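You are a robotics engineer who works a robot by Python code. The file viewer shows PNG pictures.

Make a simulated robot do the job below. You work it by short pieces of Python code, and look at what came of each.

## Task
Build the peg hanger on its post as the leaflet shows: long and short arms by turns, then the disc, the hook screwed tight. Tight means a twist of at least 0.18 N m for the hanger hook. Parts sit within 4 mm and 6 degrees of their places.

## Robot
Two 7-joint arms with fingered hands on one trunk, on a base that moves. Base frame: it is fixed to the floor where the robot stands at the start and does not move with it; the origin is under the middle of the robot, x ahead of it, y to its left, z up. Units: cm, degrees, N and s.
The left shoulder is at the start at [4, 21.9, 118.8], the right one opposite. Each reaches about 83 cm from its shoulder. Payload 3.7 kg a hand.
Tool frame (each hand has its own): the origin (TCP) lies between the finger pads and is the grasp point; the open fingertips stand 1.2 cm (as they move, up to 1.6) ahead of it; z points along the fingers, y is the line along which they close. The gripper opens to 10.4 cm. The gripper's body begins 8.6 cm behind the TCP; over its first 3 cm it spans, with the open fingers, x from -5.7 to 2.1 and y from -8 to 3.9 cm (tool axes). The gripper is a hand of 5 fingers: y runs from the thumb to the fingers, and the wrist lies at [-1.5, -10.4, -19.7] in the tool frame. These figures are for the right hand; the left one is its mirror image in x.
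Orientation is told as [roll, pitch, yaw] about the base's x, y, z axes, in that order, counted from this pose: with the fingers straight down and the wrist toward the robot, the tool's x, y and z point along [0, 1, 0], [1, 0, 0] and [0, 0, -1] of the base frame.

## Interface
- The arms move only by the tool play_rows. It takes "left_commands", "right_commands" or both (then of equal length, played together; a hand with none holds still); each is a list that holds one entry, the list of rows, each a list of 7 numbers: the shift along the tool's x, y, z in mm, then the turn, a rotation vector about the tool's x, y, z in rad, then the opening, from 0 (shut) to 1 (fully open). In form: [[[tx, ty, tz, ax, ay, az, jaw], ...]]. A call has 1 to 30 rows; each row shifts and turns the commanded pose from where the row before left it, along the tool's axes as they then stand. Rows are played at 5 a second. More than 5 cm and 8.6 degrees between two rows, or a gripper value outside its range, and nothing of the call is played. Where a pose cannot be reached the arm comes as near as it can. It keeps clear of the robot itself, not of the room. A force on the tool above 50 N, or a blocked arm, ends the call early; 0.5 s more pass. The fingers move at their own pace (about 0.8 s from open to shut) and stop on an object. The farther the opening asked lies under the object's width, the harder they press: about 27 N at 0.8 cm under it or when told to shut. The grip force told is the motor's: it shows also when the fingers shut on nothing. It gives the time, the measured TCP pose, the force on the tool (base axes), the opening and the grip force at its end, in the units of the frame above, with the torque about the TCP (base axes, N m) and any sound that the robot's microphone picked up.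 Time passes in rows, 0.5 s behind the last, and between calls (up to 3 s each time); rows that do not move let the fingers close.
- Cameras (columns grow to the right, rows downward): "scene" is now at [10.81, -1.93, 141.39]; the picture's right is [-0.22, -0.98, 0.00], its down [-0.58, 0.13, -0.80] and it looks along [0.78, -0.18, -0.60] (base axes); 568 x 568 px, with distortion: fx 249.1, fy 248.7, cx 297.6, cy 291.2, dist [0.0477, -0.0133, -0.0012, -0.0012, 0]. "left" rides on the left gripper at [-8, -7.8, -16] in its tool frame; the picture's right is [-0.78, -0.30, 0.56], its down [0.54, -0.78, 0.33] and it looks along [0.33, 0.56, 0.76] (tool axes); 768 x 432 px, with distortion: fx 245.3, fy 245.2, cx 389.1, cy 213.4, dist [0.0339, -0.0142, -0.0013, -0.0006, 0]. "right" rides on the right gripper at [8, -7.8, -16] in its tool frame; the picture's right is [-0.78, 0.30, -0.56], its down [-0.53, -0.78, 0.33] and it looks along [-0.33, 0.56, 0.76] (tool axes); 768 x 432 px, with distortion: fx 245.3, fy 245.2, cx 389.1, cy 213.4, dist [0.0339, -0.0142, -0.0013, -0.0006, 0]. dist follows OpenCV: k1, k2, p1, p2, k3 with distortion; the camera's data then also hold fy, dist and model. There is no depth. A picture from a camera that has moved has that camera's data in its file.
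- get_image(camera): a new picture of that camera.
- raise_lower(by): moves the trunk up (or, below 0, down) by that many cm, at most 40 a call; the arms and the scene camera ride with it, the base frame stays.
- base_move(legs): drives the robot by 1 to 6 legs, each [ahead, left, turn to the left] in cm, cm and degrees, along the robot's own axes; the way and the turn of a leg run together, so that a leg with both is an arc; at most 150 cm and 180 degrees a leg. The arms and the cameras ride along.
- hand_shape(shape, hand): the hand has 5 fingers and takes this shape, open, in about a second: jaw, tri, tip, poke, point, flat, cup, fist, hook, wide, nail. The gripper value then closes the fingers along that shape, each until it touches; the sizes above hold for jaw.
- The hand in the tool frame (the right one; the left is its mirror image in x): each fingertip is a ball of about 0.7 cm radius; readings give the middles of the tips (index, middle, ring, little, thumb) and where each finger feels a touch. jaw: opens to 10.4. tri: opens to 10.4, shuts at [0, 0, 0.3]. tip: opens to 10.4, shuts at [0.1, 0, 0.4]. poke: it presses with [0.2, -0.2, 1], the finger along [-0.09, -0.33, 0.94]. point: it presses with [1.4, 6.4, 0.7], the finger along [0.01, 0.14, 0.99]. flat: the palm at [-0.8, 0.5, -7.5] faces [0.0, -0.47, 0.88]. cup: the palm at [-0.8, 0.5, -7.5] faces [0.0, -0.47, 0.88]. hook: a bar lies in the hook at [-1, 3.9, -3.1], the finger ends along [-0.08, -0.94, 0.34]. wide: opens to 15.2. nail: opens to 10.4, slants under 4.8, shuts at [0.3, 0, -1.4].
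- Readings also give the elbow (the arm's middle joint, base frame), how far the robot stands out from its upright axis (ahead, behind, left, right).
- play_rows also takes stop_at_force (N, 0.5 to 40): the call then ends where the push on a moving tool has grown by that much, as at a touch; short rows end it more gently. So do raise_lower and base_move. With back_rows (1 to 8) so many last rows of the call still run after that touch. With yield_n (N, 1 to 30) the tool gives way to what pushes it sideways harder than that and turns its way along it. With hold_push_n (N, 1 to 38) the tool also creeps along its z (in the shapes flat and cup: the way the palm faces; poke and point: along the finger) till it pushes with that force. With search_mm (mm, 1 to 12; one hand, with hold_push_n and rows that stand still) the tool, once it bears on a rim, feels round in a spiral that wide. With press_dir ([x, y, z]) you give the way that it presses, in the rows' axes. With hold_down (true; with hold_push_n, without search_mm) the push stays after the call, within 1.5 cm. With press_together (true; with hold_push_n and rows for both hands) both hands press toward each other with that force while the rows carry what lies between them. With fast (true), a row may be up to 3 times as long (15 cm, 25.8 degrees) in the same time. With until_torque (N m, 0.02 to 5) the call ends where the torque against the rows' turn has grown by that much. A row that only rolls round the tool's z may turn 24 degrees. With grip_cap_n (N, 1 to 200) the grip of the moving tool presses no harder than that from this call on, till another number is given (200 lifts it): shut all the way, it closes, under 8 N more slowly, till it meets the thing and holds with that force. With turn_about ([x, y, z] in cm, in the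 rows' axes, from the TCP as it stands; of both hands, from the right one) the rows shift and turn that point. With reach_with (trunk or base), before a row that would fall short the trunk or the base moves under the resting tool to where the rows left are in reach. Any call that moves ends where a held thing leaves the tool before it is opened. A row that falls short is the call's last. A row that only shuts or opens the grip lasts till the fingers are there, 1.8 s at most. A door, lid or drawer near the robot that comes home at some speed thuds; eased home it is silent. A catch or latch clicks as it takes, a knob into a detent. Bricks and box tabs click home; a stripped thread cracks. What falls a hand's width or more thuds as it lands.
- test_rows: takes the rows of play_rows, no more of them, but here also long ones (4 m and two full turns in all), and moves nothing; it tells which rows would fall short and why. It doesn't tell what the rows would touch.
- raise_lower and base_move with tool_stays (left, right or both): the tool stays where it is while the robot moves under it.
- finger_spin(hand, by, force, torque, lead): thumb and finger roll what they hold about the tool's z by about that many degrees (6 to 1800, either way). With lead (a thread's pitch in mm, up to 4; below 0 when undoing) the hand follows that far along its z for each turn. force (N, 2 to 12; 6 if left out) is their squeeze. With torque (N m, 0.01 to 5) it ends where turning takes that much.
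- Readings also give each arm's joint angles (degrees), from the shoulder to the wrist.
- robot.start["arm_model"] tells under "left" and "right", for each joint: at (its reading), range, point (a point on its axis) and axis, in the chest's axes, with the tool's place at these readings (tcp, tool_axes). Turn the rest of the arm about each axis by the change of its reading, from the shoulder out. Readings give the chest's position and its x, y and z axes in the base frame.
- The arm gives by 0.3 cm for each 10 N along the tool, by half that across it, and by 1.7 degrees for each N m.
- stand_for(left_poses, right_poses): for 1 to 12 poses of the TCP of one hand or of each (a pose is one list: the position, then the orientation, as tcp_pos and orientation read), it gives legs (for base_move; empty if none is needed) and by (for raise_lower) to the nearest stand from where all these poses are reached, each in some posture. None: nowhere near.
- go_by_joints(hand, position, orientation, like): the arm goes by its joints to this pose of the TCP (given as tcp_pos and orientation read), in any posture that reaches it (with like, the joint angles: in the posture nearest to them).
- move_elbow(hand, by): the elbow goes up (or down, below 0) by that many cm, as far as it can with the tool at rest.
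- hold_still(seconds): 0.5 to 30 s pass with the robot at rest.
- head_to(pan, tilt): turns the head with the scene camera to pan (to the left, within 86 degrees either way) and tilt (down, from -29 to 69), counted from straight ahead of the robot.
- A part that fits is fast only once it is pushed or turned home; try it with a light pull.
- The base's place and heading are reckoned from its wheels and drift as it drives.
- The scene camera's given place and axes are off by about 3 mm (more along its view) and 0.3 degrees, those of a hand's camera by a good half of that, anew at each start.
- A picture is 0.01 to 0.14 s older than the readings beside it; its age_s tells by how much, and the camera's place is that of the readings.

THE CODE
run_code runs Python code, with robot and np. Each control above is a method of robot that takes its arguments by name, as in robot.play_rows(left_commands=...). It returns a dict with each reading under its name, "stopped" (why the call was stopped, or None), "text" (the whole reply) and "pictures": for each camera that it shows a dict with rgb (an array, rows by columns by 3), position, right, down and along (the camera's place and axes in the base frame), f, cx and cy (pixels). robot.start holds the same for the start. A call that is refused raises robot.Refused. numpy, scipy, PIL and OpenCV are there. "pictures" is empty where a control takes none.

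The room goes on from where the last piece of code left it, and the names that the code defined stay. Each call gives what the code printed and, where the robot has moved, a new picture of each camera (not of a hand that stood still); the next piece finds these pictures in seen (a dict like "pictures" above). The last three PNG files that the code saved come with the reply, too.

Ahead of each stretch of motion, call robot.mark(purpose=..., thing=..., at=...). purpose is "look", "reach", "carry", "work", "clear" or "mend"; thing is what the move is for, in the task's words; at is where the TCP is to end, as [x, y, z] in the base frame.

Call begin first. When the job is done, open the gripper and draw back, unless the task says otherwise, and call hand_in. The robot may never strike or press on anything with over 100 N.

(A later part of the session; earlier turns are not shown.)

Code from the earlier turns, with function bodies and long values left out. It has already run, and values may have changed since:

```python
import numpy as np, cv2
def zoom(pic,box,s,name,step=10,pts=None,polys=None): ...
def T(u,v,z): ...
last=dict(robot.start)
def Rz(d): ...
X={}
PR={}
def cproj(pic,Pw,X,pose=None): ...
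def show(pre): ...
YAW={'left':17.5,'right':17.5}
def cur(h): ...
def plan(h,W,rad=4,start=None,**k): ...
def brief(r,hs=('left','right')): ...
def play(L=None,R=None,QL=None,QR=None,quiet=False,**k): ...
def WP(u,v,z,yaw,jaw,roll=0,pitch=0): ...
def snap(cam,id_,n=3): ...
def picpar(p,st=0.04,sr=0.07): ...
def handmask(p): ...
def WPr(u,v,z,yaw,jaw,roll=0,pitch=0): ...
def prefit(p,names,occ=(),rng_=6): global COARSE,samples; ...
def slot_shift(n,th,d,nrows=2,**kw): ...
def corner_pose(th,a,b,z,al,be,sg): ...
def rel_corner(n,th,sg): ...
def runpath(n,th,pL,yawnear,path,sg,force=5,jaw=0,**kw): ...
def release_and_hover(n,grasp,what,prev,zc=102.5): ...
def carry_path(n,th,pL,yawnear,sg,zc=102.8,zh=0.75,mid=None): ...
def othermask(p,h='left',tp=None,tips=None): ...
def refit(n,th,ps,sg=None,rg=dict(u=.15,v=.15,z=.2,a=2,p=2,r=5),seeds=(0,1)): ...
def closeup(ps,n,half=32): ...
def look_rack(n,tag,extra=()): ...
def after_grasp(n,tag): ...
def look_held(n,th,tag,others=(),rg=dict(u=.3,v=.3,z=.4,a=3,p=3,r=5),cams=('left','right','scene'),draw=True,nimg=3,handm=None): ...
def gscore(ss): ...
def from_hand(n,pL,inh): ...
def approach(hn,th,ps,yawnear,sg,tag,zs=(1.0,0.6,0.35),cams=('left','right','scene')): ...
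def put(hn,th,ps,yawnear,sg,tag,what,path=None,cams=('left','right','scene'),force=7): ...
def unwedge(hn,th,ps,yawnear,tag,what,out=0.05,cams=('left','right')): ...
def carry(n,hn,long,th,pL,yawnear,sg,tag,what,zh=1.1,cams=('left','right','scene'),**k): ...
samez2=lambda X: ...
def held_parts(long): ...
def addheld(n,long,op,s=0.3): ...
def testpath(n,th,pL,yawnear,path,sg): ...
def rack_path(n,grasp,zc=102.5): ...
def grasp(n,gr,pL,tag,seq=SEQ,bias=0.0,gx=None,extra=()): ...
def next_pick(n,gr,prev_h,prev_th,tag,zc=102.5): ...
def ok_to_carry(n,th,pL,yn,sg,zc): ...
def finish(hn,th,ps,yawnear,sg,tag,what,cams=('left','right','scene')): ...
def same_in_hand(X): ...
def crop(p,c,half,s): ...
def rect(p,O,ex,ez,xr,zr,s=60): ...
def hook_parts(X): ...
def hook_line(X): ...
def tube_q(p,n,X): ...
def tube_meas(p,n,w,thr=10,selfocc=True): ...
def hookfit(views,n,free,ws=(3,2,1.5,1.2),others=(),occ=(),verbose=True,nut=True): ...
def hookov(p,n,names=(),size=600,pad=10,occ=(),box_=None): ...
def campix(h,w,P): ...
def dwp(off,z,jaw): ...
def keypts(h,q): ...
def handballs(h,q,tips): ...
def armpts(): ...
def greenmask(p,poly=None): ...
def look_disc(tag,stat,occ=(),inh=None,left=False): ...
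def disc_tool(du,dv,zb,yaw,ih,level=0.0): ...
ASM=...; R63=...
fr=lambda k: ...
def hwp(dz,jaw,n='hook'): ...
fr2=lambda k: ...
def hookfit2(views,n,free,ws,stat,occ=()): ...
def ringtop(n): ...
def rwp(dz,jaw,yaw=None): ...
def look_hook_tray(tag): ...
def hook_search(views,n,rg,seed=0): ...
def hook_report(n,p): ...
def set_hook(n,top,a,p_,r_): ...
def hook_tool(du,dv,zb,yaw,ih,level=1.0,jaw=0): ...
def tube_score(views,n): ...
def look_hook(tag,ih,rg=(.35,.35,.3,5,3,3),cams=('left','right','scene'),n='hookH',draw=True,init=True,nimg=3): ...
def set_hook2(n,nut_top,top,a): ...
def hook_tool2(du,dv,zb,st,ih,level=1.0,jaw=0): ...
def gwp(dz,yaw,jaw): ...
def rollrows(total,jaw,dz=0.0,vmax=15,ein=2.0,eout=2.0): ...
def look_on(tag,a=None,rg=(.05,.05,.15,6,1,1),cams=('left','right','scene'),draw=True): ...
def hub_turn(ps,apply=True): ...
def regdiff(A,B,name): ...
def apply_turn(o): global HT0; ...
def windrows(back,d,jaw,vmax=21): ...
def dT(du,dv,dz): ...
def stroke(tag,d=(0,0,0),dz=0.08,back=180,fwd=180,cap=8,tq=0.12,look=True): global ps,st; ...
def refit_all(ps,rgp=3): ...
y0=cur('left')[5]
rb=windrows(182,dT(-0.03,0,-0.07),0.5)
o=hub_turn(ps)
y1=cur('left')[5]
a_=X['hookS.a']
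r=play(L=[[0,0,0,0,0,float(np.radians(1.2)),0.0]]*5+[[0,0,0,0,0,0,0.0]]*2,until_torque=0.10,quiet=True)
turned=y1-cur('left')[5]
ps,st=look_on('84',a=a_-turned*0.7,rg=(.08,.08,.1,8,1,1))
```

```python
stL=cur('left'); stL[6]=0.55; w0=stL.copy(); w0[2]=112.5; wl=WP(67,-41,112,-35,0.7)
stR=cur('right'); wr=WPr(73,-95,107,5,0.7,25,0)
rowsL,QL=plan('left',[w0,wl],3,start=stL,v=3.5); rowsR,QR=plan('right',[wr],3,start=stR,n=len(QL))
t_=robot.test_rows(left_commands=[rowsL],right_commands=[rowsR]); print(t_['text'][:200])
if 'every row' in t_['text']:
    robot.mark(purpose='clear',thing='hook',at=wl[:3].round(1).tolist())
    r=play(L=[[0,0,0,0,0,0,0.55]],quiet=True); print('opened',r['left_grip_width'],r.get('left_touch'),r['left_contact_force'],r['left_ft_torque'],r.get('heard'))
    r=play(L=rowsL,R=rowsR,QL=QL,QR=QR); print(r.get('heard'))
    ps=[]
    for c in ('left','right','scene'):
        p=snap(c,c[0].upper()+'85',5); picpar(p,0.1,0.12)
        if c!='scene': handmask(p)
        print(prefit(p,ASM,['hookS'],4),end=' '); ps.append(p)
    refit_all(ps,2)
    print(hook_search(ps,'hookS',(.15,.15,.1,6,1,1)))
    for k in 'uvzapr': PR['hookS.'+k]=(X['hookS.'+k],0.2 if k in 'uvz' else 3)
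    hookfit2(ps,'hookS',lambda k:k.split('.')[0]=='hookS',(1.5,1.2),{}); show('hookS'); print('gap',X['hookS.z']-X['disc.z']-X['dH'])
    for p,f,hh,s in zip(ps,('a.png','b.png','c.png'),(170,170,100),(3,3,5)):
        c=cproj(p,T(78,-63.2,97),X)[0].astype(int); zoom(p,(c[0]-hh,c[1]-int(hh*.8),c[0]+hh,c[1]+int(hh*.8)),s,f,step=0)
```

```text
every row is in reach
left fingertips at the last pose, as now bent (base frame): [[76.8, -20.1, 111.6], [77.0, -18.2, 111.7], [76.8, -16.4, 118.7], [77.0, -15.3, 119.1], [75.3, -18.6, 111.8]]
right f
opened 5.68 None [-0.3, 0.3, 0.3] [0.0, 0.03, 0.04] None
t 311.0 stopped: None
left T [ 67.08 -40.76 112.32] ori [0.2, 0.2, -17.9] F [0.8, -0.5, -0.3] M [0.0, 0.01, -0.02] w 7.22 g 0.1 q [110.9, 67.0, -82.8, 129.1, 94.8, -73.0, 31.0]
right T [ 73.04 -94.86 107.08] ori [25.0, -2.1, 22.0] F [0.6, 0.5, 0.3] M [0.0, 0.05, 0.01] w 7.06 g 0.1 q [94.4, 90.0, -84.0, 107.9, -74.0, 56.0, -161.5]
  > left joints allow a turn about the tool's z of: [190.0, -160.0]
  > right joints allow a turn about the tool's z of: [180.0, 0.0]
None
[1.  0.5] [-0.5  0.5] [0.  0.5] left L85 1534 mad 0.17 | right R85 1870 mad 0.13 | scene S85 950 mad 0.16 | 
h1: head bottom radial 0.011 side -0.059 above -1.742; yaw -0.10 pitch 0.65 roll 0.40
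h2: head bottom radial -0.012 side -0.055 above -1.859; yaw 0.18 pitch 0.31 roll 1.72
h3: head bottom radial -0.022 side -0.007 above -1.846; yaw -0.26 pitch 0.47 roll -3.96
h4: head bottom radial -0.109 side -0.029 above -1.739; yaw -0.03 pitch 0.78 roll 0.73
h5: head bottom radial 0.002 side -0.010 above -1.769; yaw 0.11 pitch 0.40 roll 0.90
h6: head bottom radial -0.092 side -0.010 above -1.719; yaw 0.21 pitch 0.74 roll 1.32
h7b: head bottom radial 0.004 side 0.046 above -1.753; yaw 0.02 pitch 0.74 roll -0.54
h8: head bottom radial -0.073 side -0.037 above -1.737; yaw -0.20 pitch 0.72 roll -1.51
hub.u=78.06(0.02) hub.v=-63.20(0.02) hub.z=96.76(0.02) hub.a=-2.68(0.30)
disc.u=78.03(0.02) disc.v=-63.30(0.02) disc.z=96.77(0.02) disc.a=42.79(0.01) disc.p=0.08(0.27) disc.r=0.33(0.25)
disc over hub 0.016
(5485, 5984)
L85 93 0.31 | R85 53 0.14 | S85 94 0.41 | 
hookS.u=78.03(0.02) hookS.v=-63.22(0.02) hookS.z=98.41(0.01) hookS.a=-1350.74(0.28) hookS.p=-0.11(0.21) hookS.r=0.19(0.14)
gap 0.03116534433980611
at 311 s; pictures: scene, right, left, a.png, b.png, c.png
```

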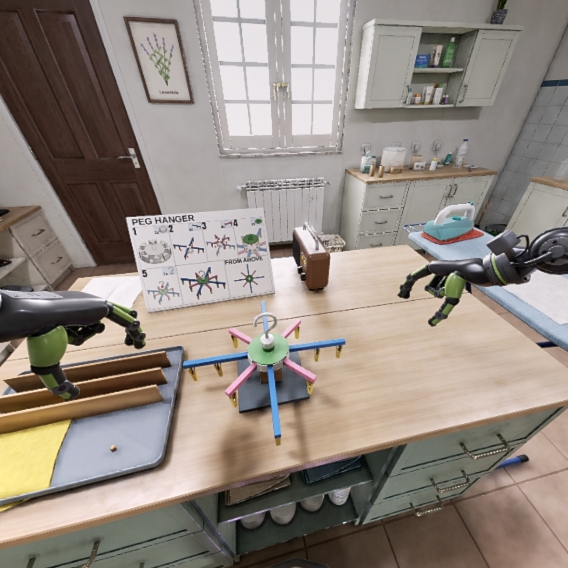

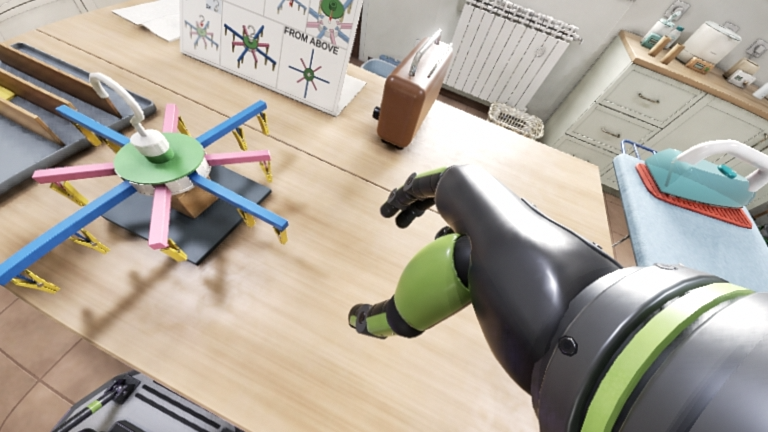

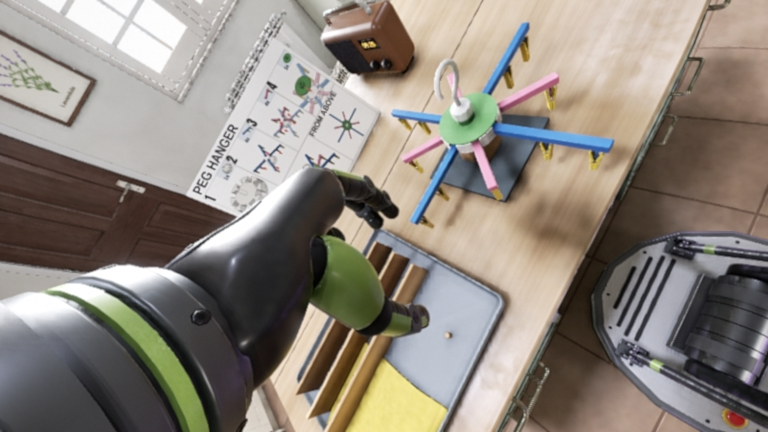

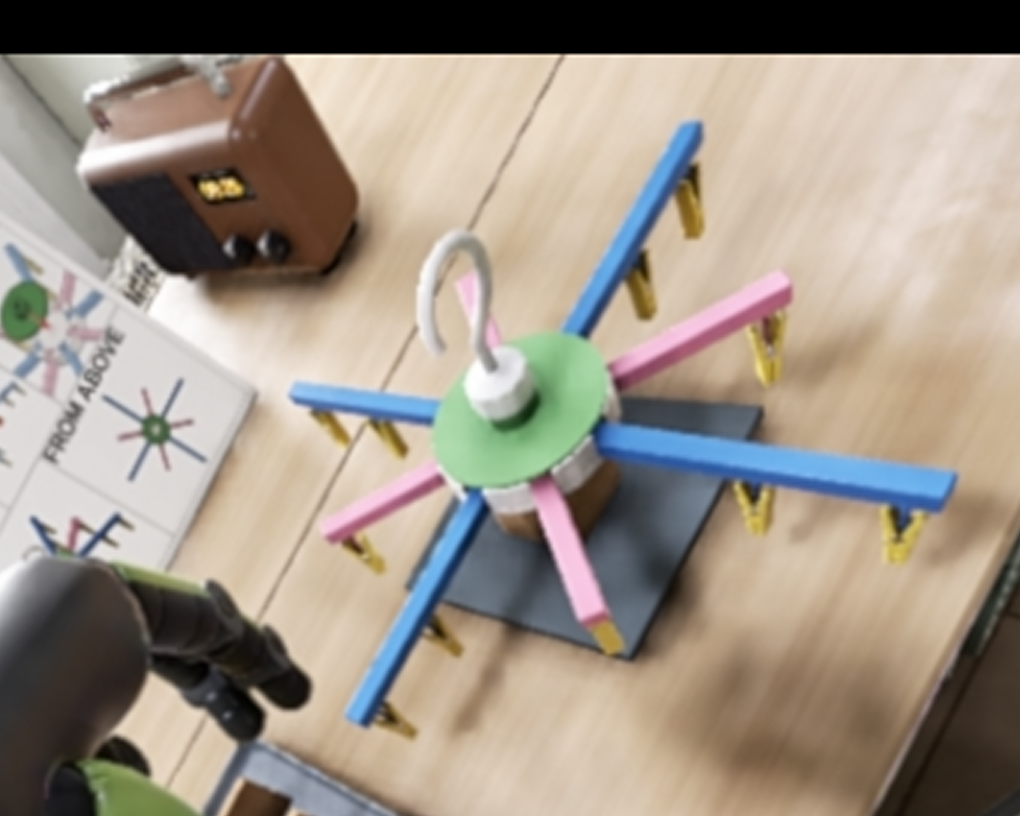

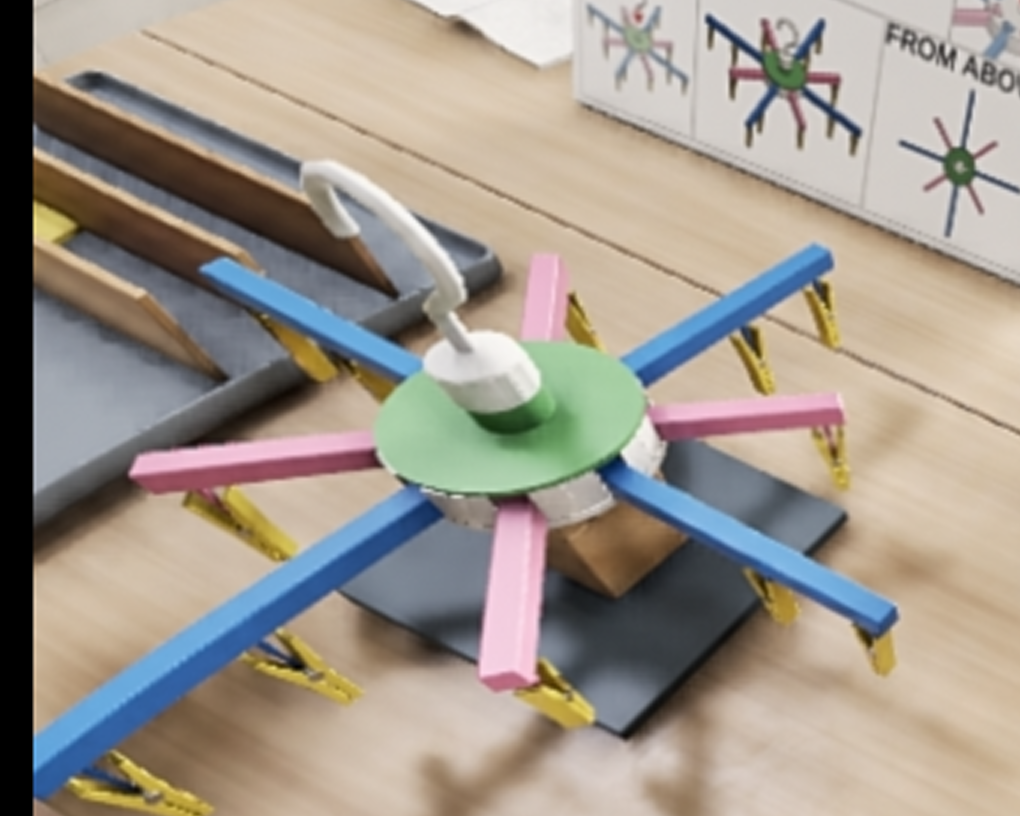

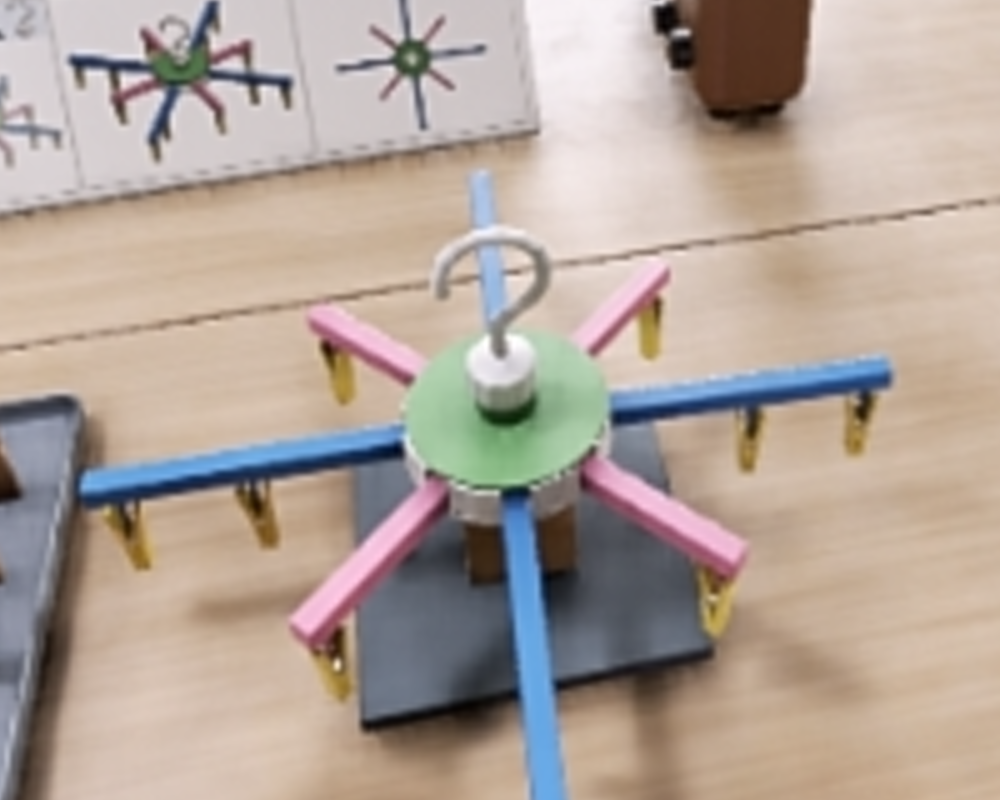

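Request:
hand_in()

```text
Handed in.
```

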